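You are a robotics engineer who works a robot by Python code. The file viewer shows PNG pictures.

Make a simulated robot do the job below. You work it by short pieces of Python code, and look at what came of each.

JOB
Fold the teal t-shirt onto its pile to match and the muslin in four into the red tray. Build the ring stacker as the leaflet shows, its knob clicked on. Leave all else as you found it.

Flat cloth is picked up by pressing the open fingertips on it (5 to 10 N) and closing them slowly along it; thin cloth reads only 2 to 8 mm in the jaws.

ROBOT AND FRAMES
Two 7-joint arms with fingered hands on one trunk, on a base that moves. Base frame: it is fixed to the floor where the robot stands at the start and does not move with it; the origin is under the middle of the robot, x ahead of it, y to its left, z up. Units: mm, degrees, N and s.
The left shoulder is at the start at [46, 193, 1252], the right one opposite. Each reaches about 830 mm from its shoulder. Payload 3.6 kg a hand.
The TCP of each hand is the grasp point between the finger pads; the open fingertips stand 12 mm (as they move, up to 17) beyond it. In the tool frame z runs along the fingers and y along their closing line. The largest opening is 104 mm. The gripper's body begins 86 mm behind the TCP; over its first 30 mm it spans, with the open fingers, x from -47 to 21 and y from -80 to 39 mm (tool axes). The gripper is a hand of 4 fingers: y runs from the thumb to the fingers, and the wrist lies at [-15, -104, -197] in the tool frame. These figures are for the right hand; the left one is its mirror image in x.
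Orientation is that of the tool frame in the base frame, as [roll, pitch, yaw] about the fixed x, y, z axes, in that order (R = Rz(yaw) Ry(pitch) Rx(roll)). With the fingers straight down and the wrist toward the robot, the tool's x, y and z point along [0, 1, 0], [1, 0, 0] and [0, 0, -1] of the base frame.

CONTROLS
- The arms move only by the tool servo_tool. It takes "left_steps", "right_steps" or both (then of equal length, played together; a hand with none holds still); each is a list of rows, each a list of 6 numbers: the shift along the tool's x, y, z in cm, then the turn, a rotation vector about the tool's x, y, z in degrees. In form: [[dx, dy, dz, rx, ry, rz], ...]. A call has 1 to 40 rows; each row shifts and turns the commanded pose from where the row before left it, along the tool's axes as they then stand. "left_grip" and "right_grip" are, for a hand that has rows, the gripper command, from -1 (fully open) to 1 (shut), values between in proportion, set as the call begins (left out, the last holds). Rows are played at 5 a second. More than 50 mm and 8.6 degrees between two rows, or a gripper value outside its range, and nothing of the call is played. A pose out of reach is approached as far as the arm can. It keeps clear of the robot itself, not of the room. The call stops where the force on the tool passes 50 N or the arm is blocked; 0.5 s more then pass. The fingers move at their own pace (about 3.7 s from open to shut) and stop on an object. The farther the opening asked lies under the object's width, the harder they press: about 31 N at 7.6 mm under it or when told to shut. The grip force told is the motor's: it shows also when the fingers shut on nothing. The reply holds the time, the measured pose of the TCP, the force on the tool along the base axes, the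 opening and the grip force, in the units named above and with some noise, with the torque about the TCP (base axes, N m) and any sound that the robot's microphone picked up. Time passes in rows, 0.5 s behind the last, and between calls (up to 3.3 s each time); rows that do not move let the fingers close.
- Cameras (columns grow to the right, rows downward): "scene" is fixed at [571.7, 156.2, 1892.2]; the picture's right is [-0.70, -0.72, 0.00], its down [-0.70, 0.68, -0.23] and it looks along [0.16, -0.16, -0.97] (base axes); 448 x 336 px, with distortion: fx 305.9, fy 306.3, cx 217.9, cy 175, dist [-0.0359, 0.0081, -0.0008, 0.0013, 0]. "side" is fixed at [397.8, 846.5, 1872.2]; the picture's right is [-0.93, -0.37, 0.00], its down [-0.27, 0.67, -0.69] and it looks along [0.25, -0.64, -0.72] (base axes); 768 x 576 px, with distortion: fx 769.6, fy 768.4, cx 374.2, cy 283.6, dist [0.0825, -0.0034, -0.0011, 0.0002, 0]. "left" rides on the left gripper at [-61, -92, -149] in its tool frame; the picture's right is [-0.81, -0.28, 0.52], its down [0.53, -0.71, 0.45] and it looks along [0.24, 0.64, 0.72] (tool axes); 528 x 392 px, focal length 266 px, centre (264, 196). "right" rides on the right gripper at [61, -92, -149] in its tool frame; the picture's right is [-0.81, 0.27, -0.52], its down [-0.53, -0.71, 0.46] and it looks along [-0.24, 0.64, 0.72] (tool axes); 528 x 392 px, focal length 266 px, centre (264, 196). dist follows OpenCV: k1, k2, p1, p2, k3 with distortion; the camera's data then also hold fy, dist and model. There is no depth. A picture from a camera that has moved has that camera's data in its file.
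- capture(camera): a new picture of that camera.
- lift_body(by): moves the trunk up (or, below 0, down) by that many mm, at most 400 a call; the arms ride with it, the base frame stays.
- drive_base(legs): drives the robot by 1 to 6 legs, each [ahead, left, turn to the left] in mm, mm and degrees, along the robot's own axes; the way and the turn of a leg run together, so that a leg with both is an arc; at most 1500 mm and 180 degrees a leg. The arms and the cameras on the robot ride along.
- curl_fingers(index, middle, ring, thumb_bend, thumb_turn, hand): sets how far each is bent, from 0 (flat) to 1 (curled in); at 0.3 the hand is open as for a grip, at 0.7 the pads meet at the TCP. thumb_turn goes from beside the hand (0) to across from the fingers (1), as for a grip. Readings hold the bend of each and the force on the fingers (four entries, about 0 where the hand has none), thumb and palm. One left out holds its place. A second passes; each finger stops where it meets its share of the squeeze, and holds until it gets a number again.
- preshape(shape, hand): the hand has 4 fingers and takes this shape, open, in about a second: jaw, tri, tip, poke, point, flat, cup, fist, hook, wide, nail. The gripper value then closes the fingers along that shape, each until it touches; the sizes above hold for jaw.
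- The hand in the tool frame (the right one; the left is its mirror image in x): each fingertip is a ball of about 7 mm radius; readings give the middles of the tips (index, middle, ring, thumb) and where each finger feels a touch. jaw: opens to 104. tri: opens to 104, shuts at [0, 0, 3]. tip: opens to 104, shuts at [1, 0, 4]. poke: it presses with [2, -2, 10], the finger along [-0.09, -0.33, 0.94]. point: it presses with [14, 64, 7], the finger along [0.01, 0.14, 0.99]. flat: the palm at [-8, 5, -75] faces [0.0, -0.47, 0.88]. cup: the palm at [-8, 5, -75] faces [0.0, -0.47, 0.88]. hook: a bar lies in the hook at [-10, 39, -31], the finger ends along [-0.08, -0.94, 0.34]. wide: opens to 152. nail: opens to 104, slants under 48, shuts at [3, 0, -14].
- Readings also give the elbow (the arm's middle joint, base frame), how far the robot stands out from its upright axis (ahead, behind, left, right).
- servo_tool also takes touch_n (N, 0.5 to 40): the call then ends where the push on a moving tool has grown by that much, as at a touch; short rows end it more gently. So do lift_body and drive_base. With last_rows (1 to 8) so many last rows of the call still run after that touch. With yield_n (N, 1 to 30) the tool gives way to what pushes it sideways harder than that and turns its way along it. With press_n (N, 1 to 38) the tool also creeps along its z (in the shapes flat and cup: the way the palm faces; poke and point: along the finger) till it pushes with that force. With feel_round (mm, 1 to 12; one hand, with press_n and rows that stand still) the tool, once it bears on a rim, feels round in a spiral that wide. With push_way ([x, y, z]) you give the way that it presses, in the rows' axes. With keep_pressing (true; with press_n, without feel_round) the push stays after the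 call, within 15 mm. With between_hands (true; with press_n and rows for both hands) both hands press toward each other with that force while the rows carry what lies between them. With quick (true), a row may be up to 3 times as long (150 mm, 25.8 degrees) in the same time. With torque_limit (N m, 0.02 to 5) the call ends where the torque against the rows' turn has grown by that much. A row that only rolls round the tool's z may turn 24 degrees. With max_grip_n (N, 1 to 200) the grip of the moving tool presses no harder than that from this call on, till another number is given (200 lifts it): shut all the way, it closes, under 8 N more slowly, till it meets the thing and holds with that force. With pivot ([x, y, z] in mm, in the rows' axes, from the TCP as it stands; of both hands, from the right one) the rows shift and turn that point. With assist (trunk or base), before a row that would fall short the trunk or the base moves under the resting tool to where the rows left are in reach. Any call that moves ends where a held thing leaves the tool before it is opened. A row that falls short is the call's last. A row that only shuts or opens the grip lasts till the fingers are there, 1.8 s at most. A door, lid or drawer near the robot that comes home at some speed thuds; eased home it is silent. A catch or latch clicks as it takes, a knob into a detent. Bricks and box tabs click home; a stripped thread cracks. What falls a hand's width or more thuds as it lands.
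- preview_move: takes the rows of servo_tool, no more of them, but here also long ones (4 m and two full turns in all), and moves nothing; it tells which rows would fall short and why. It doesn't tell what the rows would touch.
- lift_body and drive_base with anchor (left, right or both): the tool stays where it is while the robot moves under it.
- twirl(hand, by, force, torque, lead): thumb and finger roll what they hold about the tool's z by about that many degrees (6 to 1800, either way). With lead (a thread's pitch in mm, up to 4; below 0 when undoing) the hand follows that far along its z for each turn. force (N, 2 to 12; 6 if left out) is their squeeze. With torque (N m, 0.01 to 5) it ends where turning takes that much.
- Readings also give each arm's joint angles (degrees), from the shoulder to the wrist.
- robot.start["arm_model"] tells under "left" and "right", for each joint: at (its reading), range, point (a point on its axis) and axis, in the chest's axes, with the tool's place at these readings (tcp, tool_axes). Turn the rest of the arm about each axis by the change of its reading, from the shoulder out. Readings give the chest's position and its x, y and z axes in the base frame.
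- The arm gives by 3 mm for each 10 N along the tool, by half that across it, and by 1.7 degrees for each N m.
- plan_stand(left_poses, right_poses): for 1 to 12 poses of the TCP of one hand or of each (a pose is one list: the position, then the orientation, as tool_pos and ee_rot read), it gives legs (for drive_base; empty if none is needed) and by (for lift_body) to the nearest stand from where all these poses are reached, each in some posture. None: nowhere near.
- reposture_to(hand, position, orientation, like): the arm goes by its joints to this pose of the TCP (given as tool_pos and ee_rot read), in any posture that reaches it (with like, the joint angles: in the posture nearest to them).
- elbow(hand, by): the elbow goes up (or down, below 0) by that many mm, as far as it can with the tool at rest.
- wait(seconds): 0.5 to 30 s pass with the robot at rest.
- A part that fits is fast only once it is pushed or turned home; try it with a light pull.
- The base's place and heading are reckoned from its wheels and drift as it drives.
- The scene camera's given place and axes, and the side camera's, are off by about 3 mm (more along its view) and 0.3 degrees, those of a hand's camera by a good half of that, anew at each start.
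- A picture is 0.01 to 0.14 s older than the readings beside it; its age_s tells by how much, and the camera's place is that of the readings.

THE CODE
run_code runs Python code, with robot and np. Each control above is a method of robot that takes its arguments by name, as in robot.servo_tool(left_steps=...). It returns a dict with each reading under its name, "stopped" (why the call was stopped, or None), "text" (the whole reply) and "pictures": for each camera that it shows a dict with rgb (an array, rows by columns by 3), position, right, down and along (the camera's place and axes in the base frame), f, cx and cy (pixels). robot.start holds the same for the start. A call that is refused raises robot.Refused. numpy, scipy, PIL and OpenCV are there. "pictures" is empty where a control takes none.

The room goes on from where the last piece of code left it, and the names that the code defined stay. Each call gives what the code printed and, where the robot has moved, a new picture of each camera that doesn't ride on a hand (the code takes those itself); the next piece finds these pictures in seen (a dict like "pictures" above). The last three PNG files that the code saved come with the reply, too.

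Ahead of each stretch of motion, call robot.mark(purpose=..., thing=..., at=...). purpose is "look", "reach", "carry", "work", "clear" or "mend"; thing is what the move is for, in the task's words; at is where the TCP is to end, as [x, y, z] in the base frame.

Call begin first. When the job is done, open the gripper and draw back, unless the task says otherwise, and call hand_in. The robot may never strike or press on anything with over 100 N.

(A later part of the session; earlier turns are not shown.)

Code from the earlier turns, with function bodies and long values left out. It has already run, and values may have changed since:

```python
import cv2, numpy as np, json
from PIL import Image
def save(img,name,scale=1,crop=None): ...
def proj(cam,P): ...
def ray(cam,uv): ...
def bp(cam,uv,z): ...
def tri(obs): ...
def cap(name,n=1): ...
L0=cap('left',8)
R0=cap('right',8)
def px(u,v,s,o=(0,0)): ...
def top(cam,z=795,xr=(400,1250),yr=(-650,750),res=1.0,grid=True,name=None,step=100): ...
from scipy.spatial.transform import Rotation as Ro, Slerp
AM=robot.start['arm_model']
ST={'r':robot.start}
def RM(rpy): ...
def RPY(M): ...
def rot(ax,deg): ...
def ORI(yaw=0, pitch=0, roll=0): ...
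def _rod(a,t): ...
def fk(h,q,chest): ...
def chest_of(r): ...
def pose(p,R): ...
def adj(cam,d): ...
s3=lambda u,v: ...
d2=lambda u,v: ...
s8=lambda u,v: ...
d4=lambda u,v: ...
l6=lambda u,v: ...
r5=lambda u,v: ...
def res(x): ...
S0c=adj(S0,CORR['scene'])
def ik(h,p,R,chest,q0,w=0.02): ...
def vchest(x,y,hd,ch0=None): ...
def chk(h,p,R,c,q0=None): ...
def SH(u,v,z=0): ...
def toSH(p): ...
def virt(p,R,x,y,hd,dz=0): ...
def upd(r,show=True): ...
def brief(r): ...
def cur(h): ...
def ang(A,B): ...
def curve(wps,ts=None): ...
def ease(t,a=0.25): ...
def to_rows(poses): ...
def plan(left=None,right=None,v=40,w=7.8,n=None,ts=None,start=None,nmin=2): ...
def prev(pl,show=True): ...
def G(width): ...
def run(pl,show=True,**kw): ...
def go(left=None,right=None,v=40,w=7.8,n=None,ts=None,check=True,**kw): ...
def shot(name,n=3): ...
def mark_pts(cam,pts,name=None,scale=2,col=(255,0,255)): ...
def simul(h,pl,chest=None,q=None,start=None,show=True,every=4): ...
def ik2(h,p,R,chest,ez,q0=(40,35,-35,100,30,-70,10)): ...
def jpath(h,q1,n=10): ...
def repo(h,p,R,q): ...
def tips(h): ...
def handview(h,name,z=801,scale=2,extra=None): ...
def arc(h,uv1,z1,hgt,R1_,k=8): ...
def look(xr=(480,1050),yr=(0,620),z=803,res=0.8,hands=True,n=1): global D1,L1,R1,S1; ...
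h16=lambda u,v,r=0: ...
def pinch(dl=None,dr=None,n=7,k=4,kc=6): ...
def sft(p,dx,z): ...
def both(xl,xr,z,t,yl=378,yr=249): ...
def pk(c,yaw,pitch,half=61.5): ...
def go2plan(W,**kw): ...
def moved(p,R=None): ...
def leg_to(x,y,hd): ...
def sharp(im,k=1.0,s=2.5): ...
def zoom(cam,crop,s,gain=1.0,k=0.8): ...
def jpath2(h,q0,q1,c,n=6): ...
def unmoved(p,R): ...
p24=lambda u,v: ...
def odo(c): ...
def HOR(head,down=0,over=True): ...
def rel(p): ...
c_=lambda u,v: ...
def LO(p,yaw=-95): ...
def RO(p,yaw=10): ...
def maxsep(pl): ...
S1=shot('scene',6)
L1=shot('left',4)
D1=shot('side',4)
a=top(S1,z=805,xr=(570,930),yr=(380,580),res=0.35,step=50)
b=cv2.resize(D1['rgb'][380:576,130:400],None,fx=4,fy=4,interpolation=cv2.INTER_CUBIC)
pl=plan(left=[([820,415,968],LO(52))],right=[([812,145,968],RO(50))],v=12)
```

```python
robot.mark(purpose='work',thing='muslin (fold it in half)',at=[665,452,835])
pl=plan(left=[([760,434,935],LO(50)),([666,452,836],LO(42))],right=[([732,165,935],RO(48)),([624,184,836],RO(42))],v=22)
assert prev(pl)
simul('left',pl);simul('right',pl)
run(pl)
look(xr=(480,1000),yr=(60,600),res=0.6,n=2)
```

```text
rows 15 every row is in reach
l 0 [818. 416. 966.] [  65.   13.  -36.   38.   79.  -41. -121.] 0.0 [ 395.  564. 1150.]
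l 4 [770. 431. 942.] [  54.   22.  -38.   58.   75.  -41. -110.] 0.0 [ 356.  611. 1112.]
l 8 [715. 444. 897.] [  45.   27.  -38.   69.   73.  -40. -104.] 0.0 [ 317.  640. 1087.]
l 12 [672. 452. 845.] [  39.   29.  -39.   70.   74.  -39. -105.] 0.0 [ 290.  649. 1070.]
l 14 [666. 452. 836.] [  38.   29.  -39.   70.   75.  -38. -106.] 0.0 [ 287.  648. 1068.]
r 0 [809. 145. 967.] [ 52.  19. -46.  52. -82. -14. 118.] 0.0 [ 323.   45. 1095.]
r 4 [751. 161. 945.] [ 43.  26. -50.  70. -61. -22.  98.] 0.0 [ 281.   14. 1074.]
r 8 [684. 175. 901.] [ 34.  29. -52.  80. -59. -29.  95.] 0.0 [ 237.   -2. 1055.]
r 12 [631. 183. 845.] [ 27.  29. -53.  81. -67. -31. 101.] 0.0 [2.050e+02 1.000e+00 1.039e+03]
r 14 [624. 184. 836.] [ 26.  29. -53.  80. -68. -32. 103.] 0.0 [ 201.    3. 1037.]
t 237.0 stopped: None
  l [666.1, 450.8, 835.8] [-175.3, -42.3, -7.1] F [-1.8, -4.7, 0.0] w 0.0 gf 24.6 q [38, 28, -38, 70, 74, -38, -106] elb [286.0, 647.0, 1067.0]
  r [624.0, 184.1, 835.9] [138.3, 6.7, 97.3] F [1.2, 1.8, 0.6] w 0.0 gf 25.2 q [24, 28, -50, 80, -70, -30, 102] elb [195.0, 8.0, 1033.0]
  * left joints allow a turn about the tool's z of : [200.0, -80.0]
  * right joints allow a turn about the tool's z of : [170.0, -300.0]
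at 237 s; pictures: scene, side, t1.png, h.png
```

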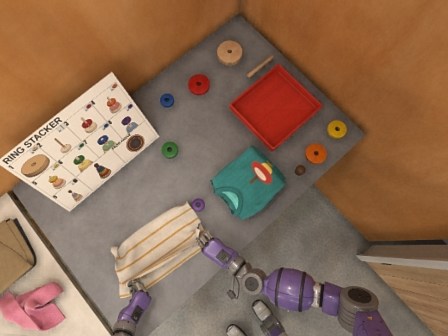

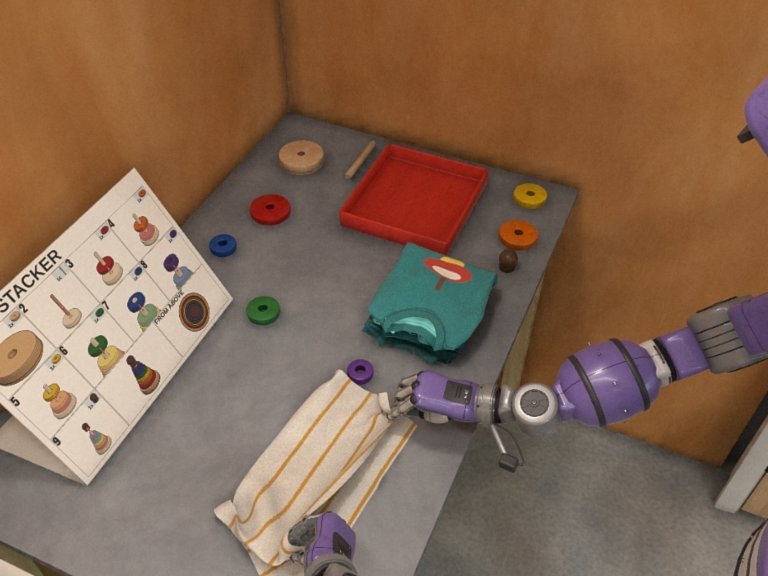

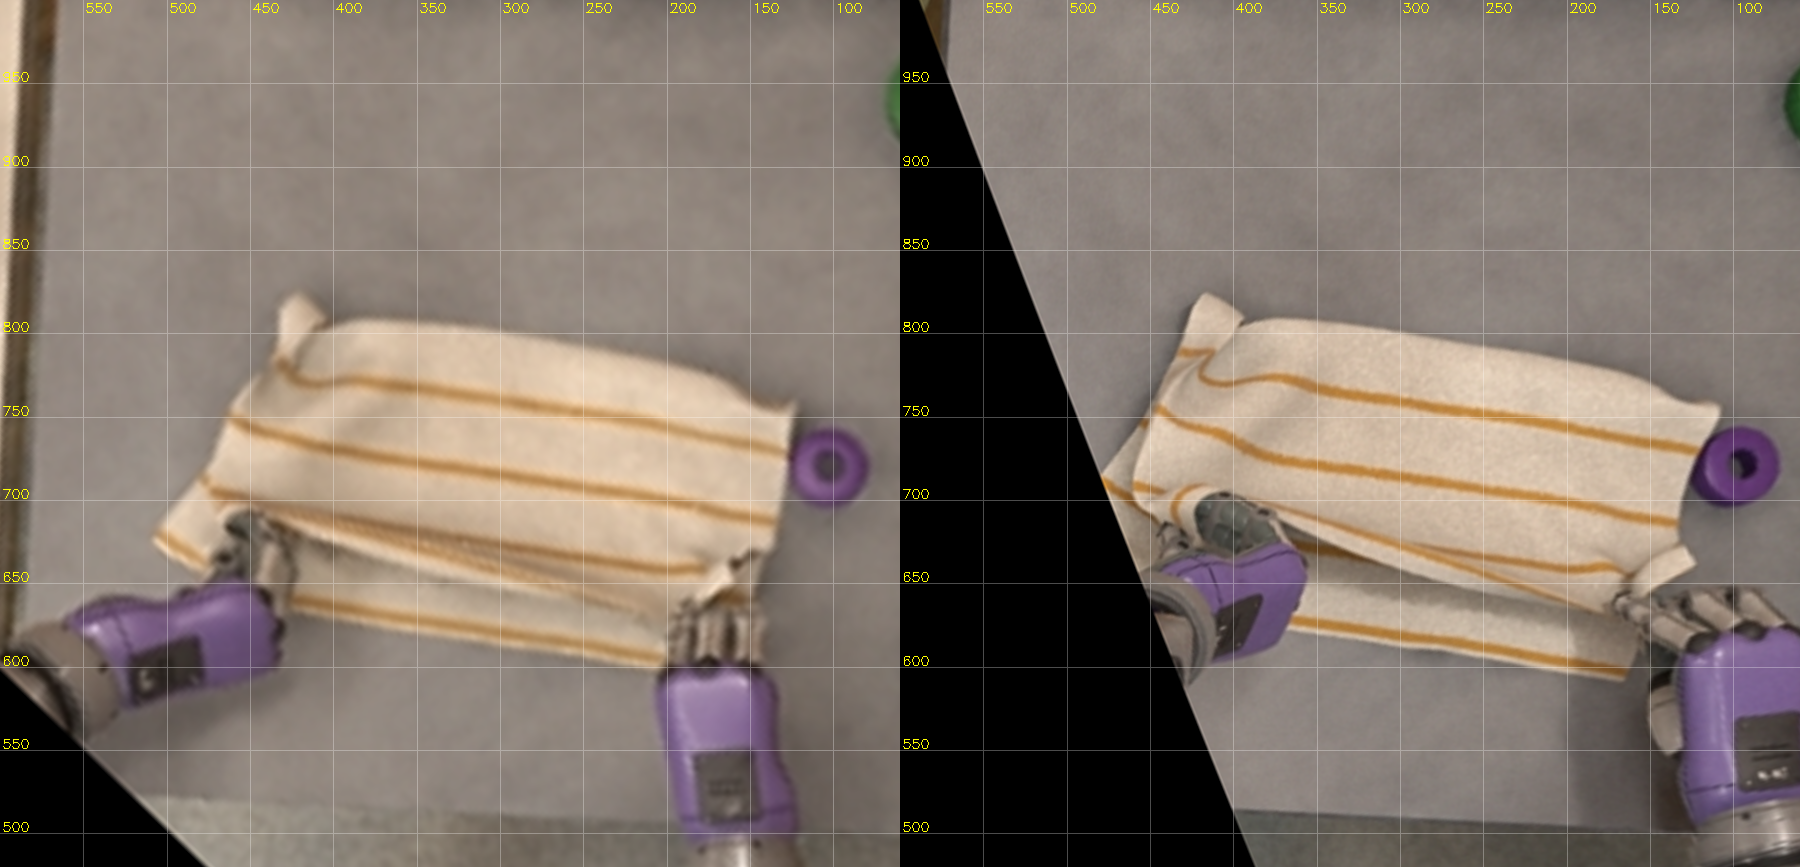

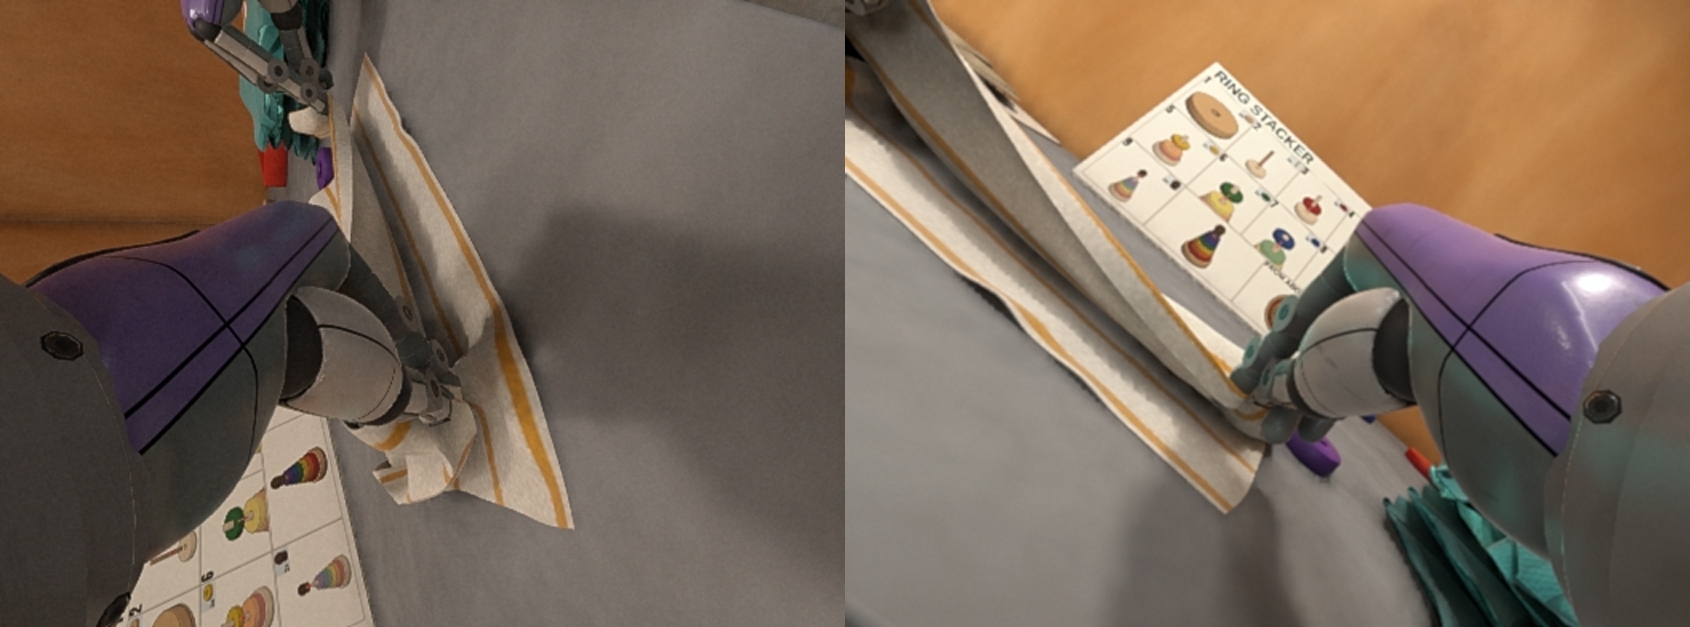

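```python
ax=np.array([0.988,-0.156,0]);lat=np.array([0.156,0.988,0])
pL,RL=cur('left');pR,RR=cur('right')
a=pL-12*ax+[0,0,-11];b=pR-11*ax+[0,0,-14]
run(plan(left=[(a,LO(38))],right=[(b,RO(38))],n=3))
robot.mark(purpose='clear',thing='muslin',at=list(a-70*ax+[0,10,50]))
run(plan(left=[(a+[0,3,0],LO(38))],right=[(b-2*ax,RO(38))],n=4),left_grip=G(30),right_grip=G(24))
look(xr=(480,1000),yr=(60,600),res=0.6,n=2)
```

```text
t 238.0 stopped: None
  l [653.5, 452.6, 824.7] [-176.3, -37.6, -5.9] F [-1.4, -4.8, -0.3] w 0.0 gf 24.4 q [38, 28, -39, 69, 75, -41, -103] elb [286.0, 647.0, 1068.0]
  r [612.8, 186.0, 822.2] [142.5, 6.1, 97.8] F [0.9, 2.2, 0.7] w 0.0 gf 25.2 q [24, 28, -51, 81, -61, -30, 95] elb [193.0, 5.0, 1033.0]
  * left joints allow a turn about the tool's z of : [200.0, -80.0]
  * right joints allow a turn about the tool's z of : [170.0, -300.0]
t 239.5 stopped: None
  l [654.8, 456.4, 825.0] [-176.3, -37.5, -5.9] F [-1.1, -1.8, 0.3] w 32.0 gf 0.0 q [38, 29, -39, 69, 75, -41, -104] elb [287.0, 648.0, 1068.0]
  r [611.4, 184.6, 821.3] [142.6, 6.3, 98.2] F [0.3, -0.4, 0.5] w 24.7 gf 0.0 q [24, 29, -51, 81, -61, -30, 95] elb [192.0, 3.0, 1034.0]
  * left joints allow a turn about the tool's z of : [200.0, -80.0]
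  * right joints allow a turn about the tool's z of : [170.0, -300.0]
at 240 s; pictures: scene, side, t1.png, h.png
```

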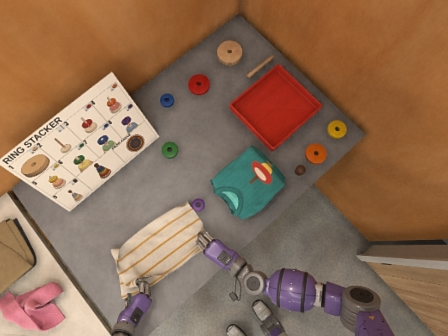

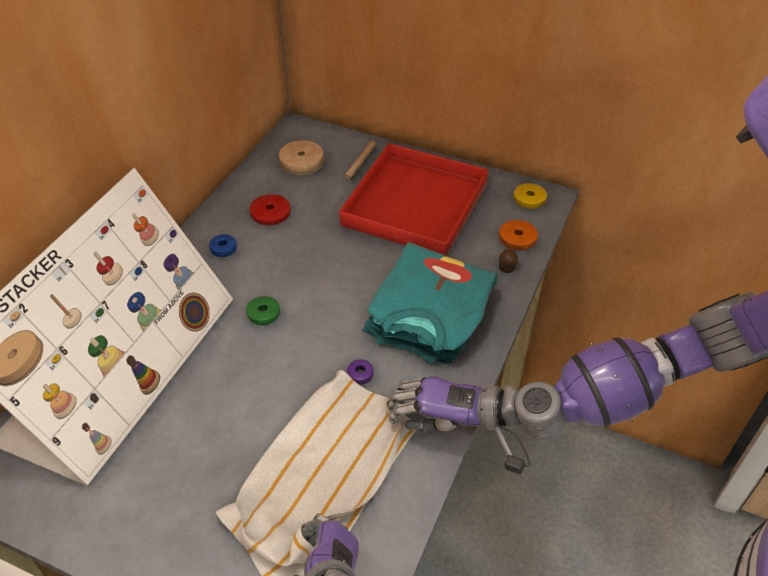

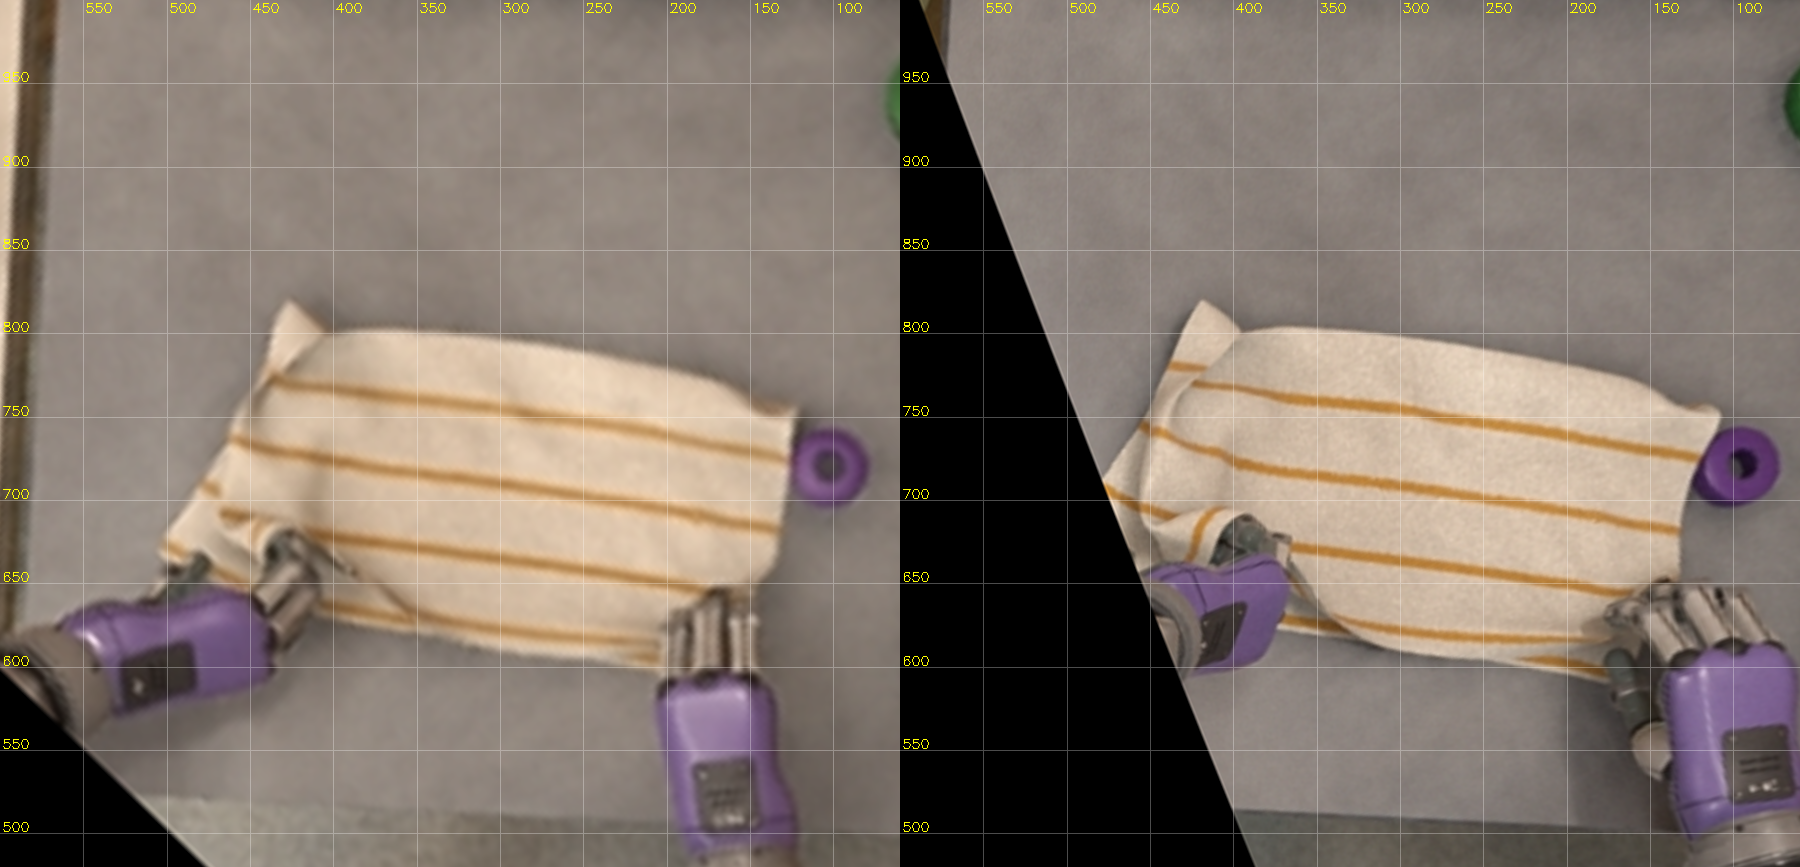

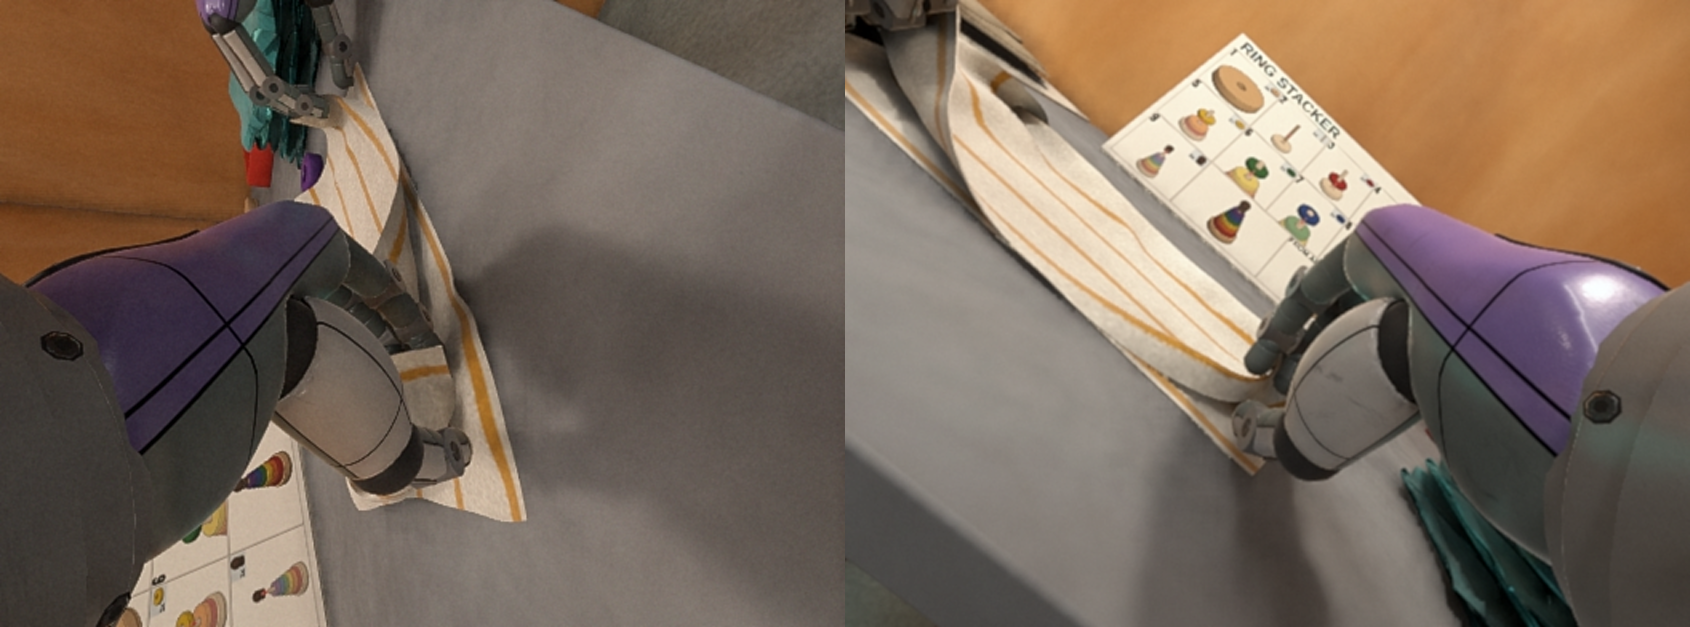

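```python
pL,RL=cur('left');pR,RR=cur('right')
robot.mark(purpose='clear',thing='muslin',at=[600,500,890])
pl=plan(left=[(pL-35*ax+18*lat+[0,0,1],LO(34)),([600,500,890],LO(30))],
        right=[(pR-32*ax+[0,0,-2],RO(28)),([555,215,890],RO(25,5))],v=18,ts=[0,1,2])
assert prev(pl)
run(pl)
look(xr=(480,900),yr=(60,600),res=0.6,n=3)
```

```text
rows 15 every row is in reach
t 243.1 stopped: None
  l [600.7, 500.6, 890.0] [-177.0, -30.3, -6.0] F [-0.5, -1.9, 0.1] w 32.0 gf 0.1 q [35, 44, -37, 90, 77, -52, -87] elb [258.0, 719.0, 1101.0]
  r [555.0, 215.1, 891.2] [155.2, 2.4, 94.7] F [0.1, -0.6, -0.1] w 25.6 gf 0.0 q [28, 37, -58, 110, -22, -56, 68] elb [201.0, -35.0, 1059.0]
  * left joints allow a turn about the tool's z of : [200.0, -90.0]
  * right joints allow a turn about the tool's z of : [120.0, -90.0]
at 243 s; pictures: scene, side, t1.png, h.png
```

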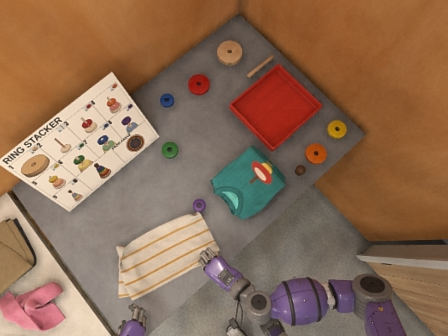

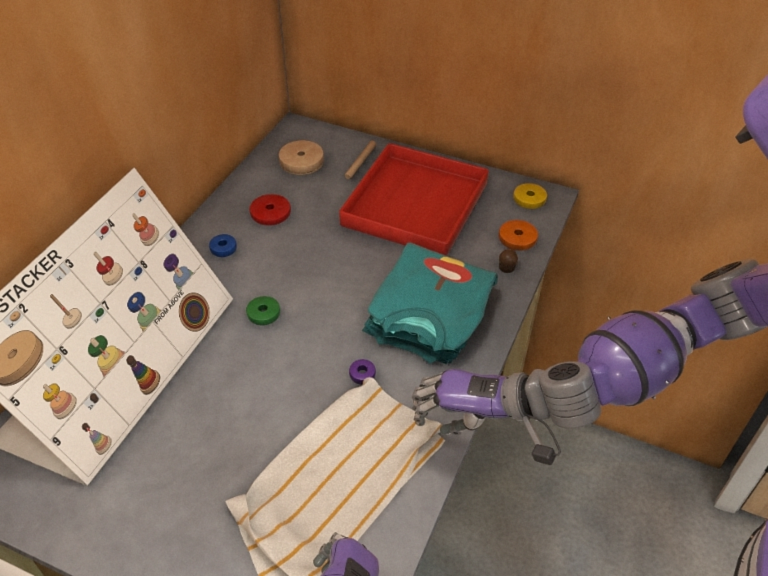

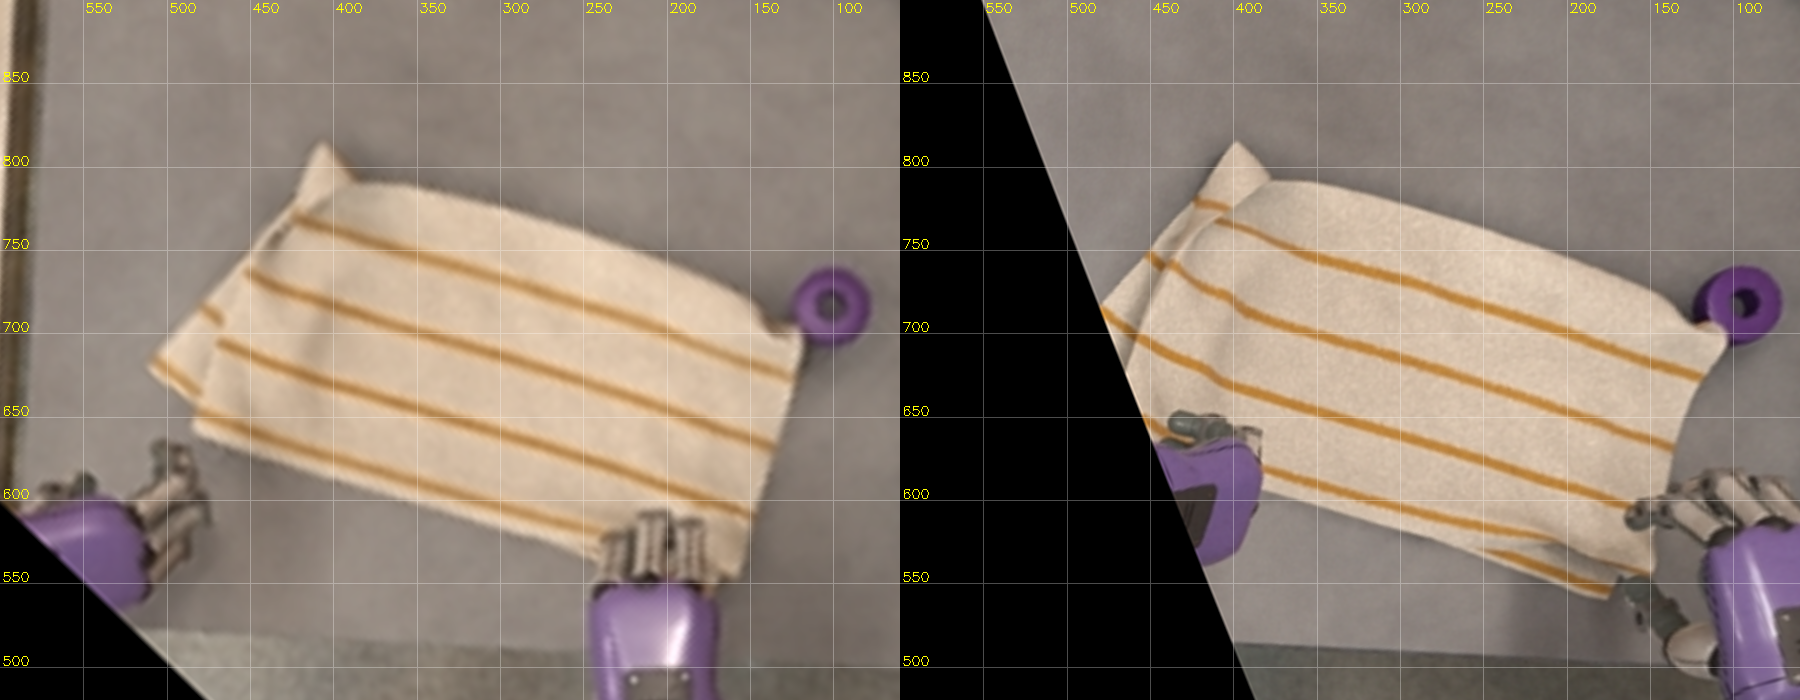

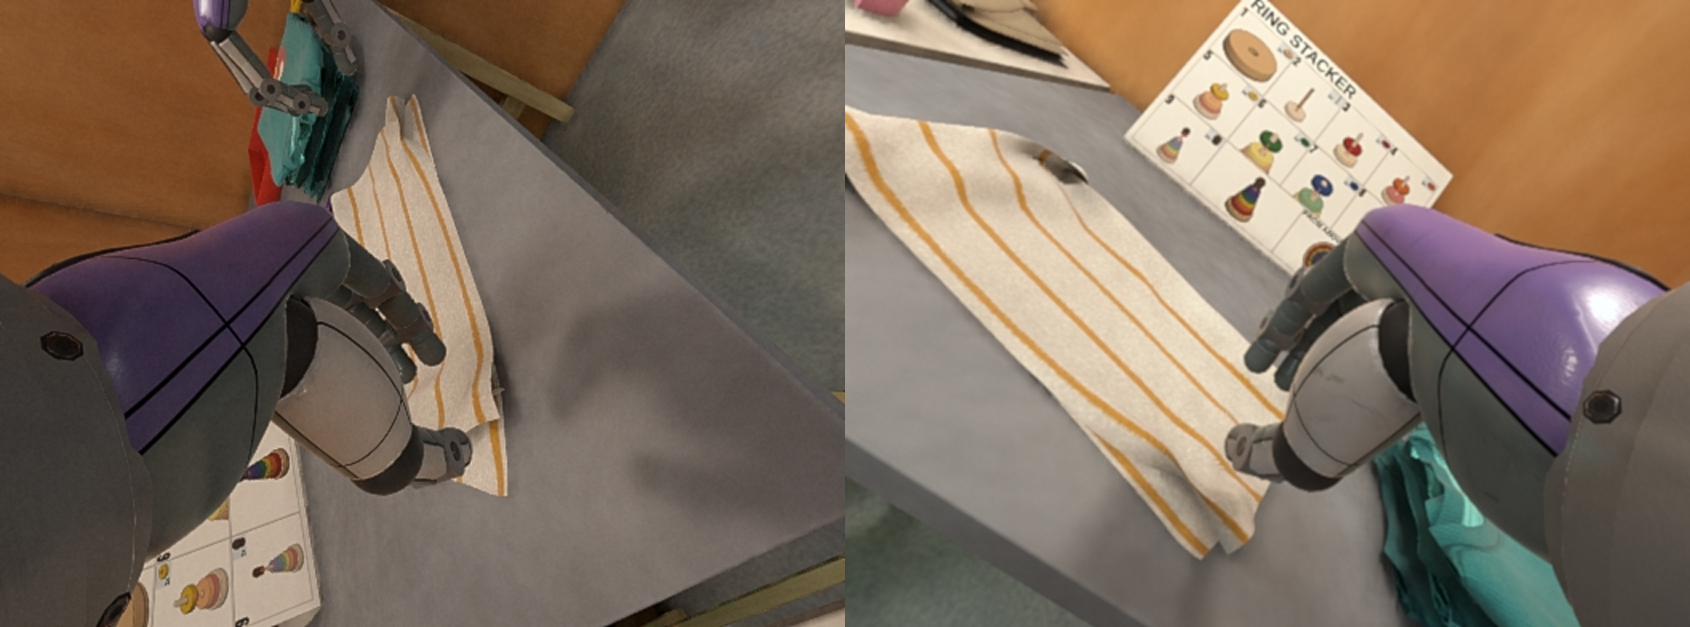

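```python
def relchest(r):
    cp,cR=chest_of(r);b=r['robot x, y, heading'];M=rot([0,0,1],-b[2])
    return M@(cp-[b[0],b[1],0]),M@cR
for k,v in list(globals().items()):
    if isinstance(v,dict) and 'chest position' in v and 'robot x, y, heading' in v:
        cp,cR=relchest(v);print(k,cp.round(),round(np.degrees(np.arcsin(-cR[2,0])),1),v.get('trunk travel left (down, up)'))
    if isinstance(v,tuple) and len(v)==2 and isinstance(v[1],np.ndarray) and v[1].shape==(3,3) and isinstance(v[0],np.ndarray) and v[0].shape==(3,):
        print(k,v[0].round(),round(np.degrees(np.arcsin(-v[1][2,0])),1))
print(relchest(robot.start))
a=top(S0c,z=800,xr=(200,900),yr=(300,1000),res=1,step=100)
Image.fromarray(np.hstack([a,top(S1,z=800,xr=(200,900),yr=(300,1000),res=1,step=100)])).save('t1.png')
Image.fromarray(np.hstack([cv2.resize(c['rgb'],None,fx=1.6,fy=1.6) for c in (L0,R0)])).save('h.png')
```

```text
ch [  27.    0. 1259.] 19.3
r [-7.000e+00  1.000e+00  1.308e+03] 9.4 [-526.0, 10.0]
Lg [584. 375. 838.] -0.0
Rg [816. -67. 830.] -0.0
_ [485. -24. 997.] 60.0
el [ 675.  376. 1040.] -14.6
er [ 675.  252. 1040.] 13.2
c2 [ 365.  133. 1269.] 17.7
HL [ 975.   15. 1010.] -0.0
HR [ 785.  -50. 1010.] -0.0
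H [ 785.  -50. 1010.] -0.0
c0 [-7.000e+00 -1.000e+00  1.308e+03] 9.4
(array([2.56011827e+01, 6.55318528e-01, 1.25860000e+03]), array([[ 9.43798563e-01,  1.74532837e-03,  3.30499497e-01],
       [-1.64724091e-03,  9.99998477e-01, -5.76831025e-04],
       [-3.30500000e-01,  0.00000000e+00,  9.43800000e-01]]))
at 243 s; pictures: t1.png, h.png
```

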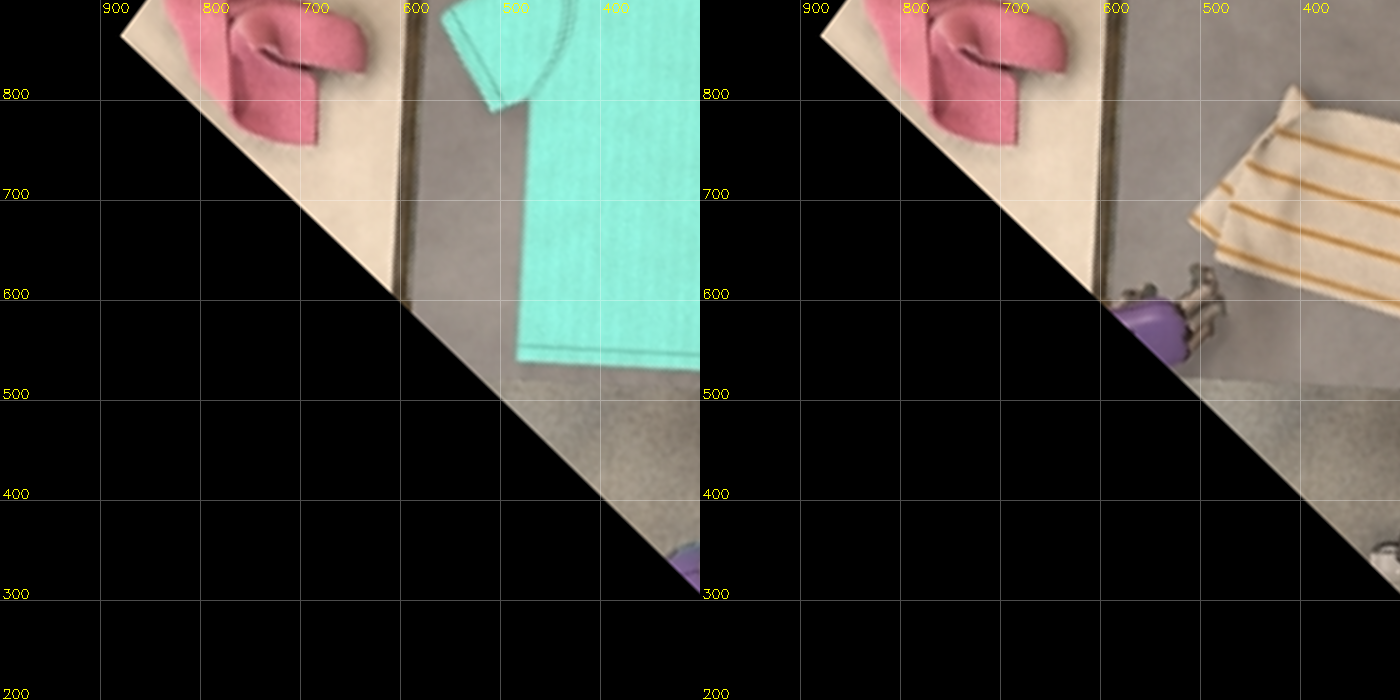

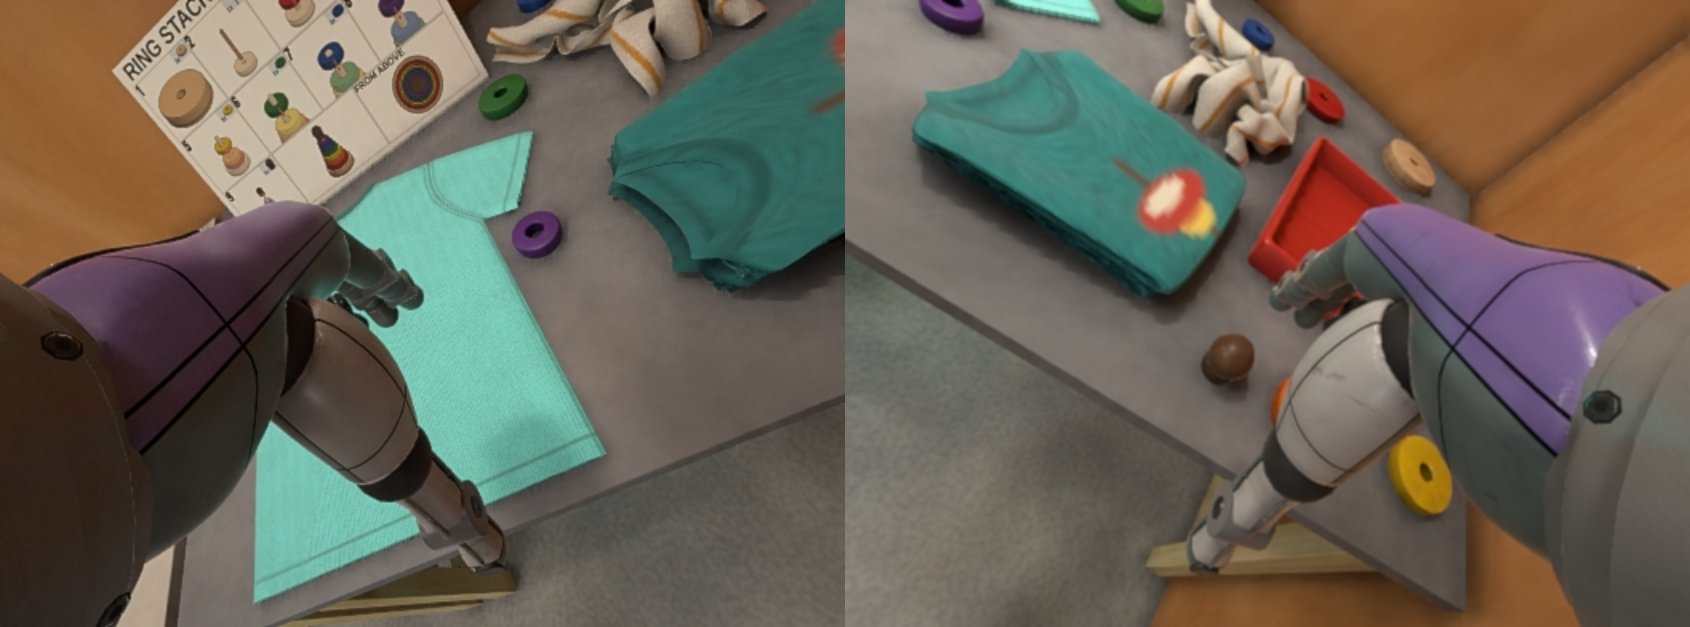

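```python
CH={'hi':(-7,1308,9.4),'mid':(26,1259,19.3),'lo':(55,1173,28.5)}
def chest_at(x,y,hd,lv):
    a,z,t=CH[lv] if isinstance(lv,str) else lv
    M=rot([0,0,1],hd);return M@[a,0,z]+[x,y,0],M@rot([0,1,0],t)
def chain(h,poses,chest,q0,n=4):
    # follow straight segments, min-norm
    q=np.array(q0,float);out=[];p0,R0,_=fk(h,q,chest)
    for p,R in poses:
        sl=Slerp([0,1],Ro.from_matrix(np.array([R0,R])));worst=0
        for s in np.linspace(0,1,n+1)[1:]:
            q,e=ik(h,p0+(np.array(p)-p0)*s,sl(s).as_matrix(),chest,q);worst=max(worst,e)
        out.append((q.copy(),worst,fk(h,q,chest)[2][3]));p0,R0=np.array(p,float),R
    return out
def showchain(h,out):
    for q,e,el in out: print('   ',h[0],q.round().astype(int),'err',round(e,1),'elbow',el.round())
qL=ST['r']['left_joint angles'];qR=ST['r']['right_joint angles']
PL=[([795,410,813],ORI(-107)),([808,450,813],ORI(-107))]
PR=[([735,320,813],ORI(-20)),([660,465,813],ORI(-62))]
for st in [(230,400,-10,'lo'),(250,420,-10,'mid'),(280,400,-10,'mid'),(220,440,-15,'lo'),(260,380,-5,'mid'),(200,360,-3,'lo')]:
    c=chest_at(*st);print(st)
    showchain('left',chain('left',PL,c,qL));showchain('right',chain('right',PR,c,qR))
```

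```text
(230, 400, -10, 'lo')
    l [ 78  25 -42  67  81 -86 -72] err 0.0 elbow [588. 647. 992.]
    l [ 79  28 -40  64  83 -88 -78] err 0.0 elbow [ 588.  662. 1000.]
    r [ 59   7 -49 103  -4 -99  57] err 0.0 elbow [439. 153. 905.]
    r [  47  -23  -55   85  -37 -115   91] err 23.9 elbow [398. 321. 906.]
(250, 420, -10, 'mid')
    l [ 69  16 -45  46  79 -77 -86] err 0.0 elbow [ 582.  622. 1070.]
    l [ 70  18 -44  42  81 -79 -91] err 0.0 elbow [ 586.  634. 1078.]
    r [ 47  11 -52  92  -4 -82  62] err 0.0 elbow [410. 157. 985.]
    r [  42  -21  -56   69  -29 -109  102] err 0.0 elbow [406. 334. 998.]
(280, 400, -10, 'mid')
    l [ 62  23 -45  62  80 -77 -79] err 0.0 elbow [ 589.  645. 1051.]
    l [ 63  26 -43  58  82 -79 -85] err 0.0 elbow [ 591.  659. 1058.]
    r [ 43  11 -54  97  -8 -86  63] err 0.0 elbow [423. 145. 974.]
    r [  37  -23  -58   71  -33 -111  103] err 0.0 elbow [415. 327. 993.]
(220, 440, -15, 'lo')
    l [ 78  26 -41  67  80 -84 -69] err 0.0 elbow [597. 662. 992.]
    l [ 78  29 -39  64  83 -86 -74] err 0.0 elbow [596. 679. 998.]
    r [ 62   7 -49  99   0 -94  54] err 0.0 elbow [419. 171. 914.]
    r [  50  -23  -55   84  -36 -115   88] err 15.3 elbow [389. 344. 910.]
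(260, 380, -5, 'mid')
    l [ 69  14 -46  46  80 -79 -89] err 0.0 elbow [ 574.  604. 1071.]
    l [ 72  16 -45  40  81 -81 -95] err 0.0 elbow [ 580.  612. 1082.]
    r [ 44  11 -51  95  -8 -87  65] err 0.0 elbow [430. 137. 977.]
    r [  43  -23  -56   65  -28 -111  108] err 0.0 elbow [ 427.  317. 1005.]
(200, 360, -3, 'lo')
    l [ 89  13 -44  43  80 -89 -87] err 0.0 elbow [ 562.  586. 1028.]
    l [ 92  14 -44  34  81 -90 -95] err 0.0 elbow [ 569.  591. 1043.]
    r [ 61   6 -46  98  -5 -99  60] err 0.0 elbow [447. 142. 911.]
    r [  57  -23  -52   75  -28 -115  100] err 25.0 elbow [420. 299. 929.]
at 243 s; pictures: none, as the robot has not moved
```

```python
import itertools
def marg(h,q):
    rg=np.array(AM[h]['range']);m=np.minimum(q-rg[:,0],rg[:,1]-q);m[3]=min(q[3]-25,144-q[3]);return m.min()
res=[]
for x,y,hd,lv in itertools.product([250,290],[400,450,500],[-25,-12,0],['mid','lo']):
    c=chest_at(x,y,hd,lv)
    ol=chain('left',[([795,410,813],ORI(-100)),([808,450,813],ORI(-100))],c,qL,2)
    orr=chain('right',[([735,320,813],ORI(-15)),([660,465,813],ORI(-35))],c,qR,2)
    m=min([marg('left',o[0])-o[1] for o in ol]+[marg('right',o[0])-o[1] for o in orr])
    res.append((round(m,1),x,y,hd,lv,ol[1][0].round().astype(int),orr[1][0].round().astype(int),ol[1][2].round(),orr[1][2].round()))
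res.sort(key=lambda r:-r[0])
for r_ in res[:8]: print(r_)
```

```text
(np.float64(17.3), 290, 500, -25, 'mid', array([ 51,  36, -37,  78,  77, -68, -61]), array([ 38,  -4, -69,  95, -21, -98,  75]), array([ 626.,  742., 1040.]), array([368., 307., 962.]))
(np.float64(15.4), 250, 500, -12, 'mid', array([ 69,  13, -43,  45,  76, -72, -78]), array([  41,    2,  -61,   95,  -17, -100,   80]), array([ 588.,  678., 1068.]), array([384., 292., 967.]))
(np.float64(15.2), 250, 450, -12, 'mid', array([ 66,  20, -42,  51,  78, -74, -79]), array([  41,   -6,  -63,   88,  -21, -100,   81]), array([ 581.,  666., 1063.]), array([390., 286., 972.]))
(np.float64(15.0), 250, 500, -25, 'mid', array([ 57,  32, -38,  65,  80, -70, -69]), array([ 42,  -8, -67,  86, -18, -94,  75]), array([ 606.,  714., 1052.]), array([357., 315., 976.]))
(np.float64(12.1), 290, 500, -12, 'mid', array([ 61,  19, -44,  63,  74, -72, -68]), array([  36,    4,  -63,  103,  -21, -103,   80]), array([ 604.,  714., 1043.]), array([396., 285., 957.]))
(np.float64(11.8), 290, 450, -12, 'mid', array([ 59,  25, -43,  67,  77, -73, -70]), array([  36,   -4,  -65,   95,  -24, -103,   81]), array([ 596.,  701., 1043.]), array([402., 280., 959.]))
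(np.float64(11.0), 290, 450, -25, 'mid', array([ 47,  42, -35,  81,  82, -68, -65]), array([ 36, -12, -71,  88, -25, -98,  77]), array([ 616.,  729., 1049.]), array([375., 299., 968.]))
(np.float64(10.5), 290, 400, -12, 'mid', array([ 57,  31, -41,  69,  81, -74, -74]), array([  36,  -13,  -67,   86,  -28, -102,   83]), array([ 587.,  683., 1047.]), array([407., 274., 969.]))
at 243 s; pictures: none, as the robot has not moved
```

```python
robot.mark(purpose='reach',thing='muslin (left end, for the second fold)',at=[795,412,840])
upd(robot.drive_base(legs=[leg_to(265,475,-17)]))
print(ST['r']['robot x, y, heading'])
upd(robot.lift_body(by=-35));print(relchest(ST['r'])[0].round(),ST['r']['trunk travel left (down, up)'])
look(xr=(480,900),yr=(60,600),res=0.6,n=3)
```

```text
t 245.4 stopped: None
  l [789.6, 519.9, 890.4] [-177.0, -30.3, -20.8] F [-1.5, -1.2, 0.2] w 32.0 gf 0.0 q [35, 44, -37, 90, 77, -52, -87] elb [515.0, 819.0, 1101.0]
  r [673.1, 256.1, 890.9] [155.1, 2.3, 79.4] F [-0.1, -0.4, 0.0] w 25.6 gf 0.1 q [28, 36, -58, 110, -22, -56, 69] elb [267.0, 106.0, 1057.0]
[267.0, 475.5, -17.0]
t 246.5 stopped: None
  l [791.3, 520.7, 856.2] [-176.9, -30.5, -20.9] F [-1.0, -1.5, 0.1] w 32.0 gf 0.0 q [37, 46, -33, 97, 74, -52, -85] elb [520.0, 827.0, 1060.0]
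  r [674.3, 256.4, 856.9] [155.1, 2.4, 79.6] F [0.1, -0.5, 0.1] w 25.6 gf 0.1 q [11, 18, -28, 115, -20, -47, 35] elb [218.0, 210.0, 965.0]
[  18.    5. 1273.] [-491.0, 45.0]
at 246 s; pictures: scene, side, t1.png, h.png
```

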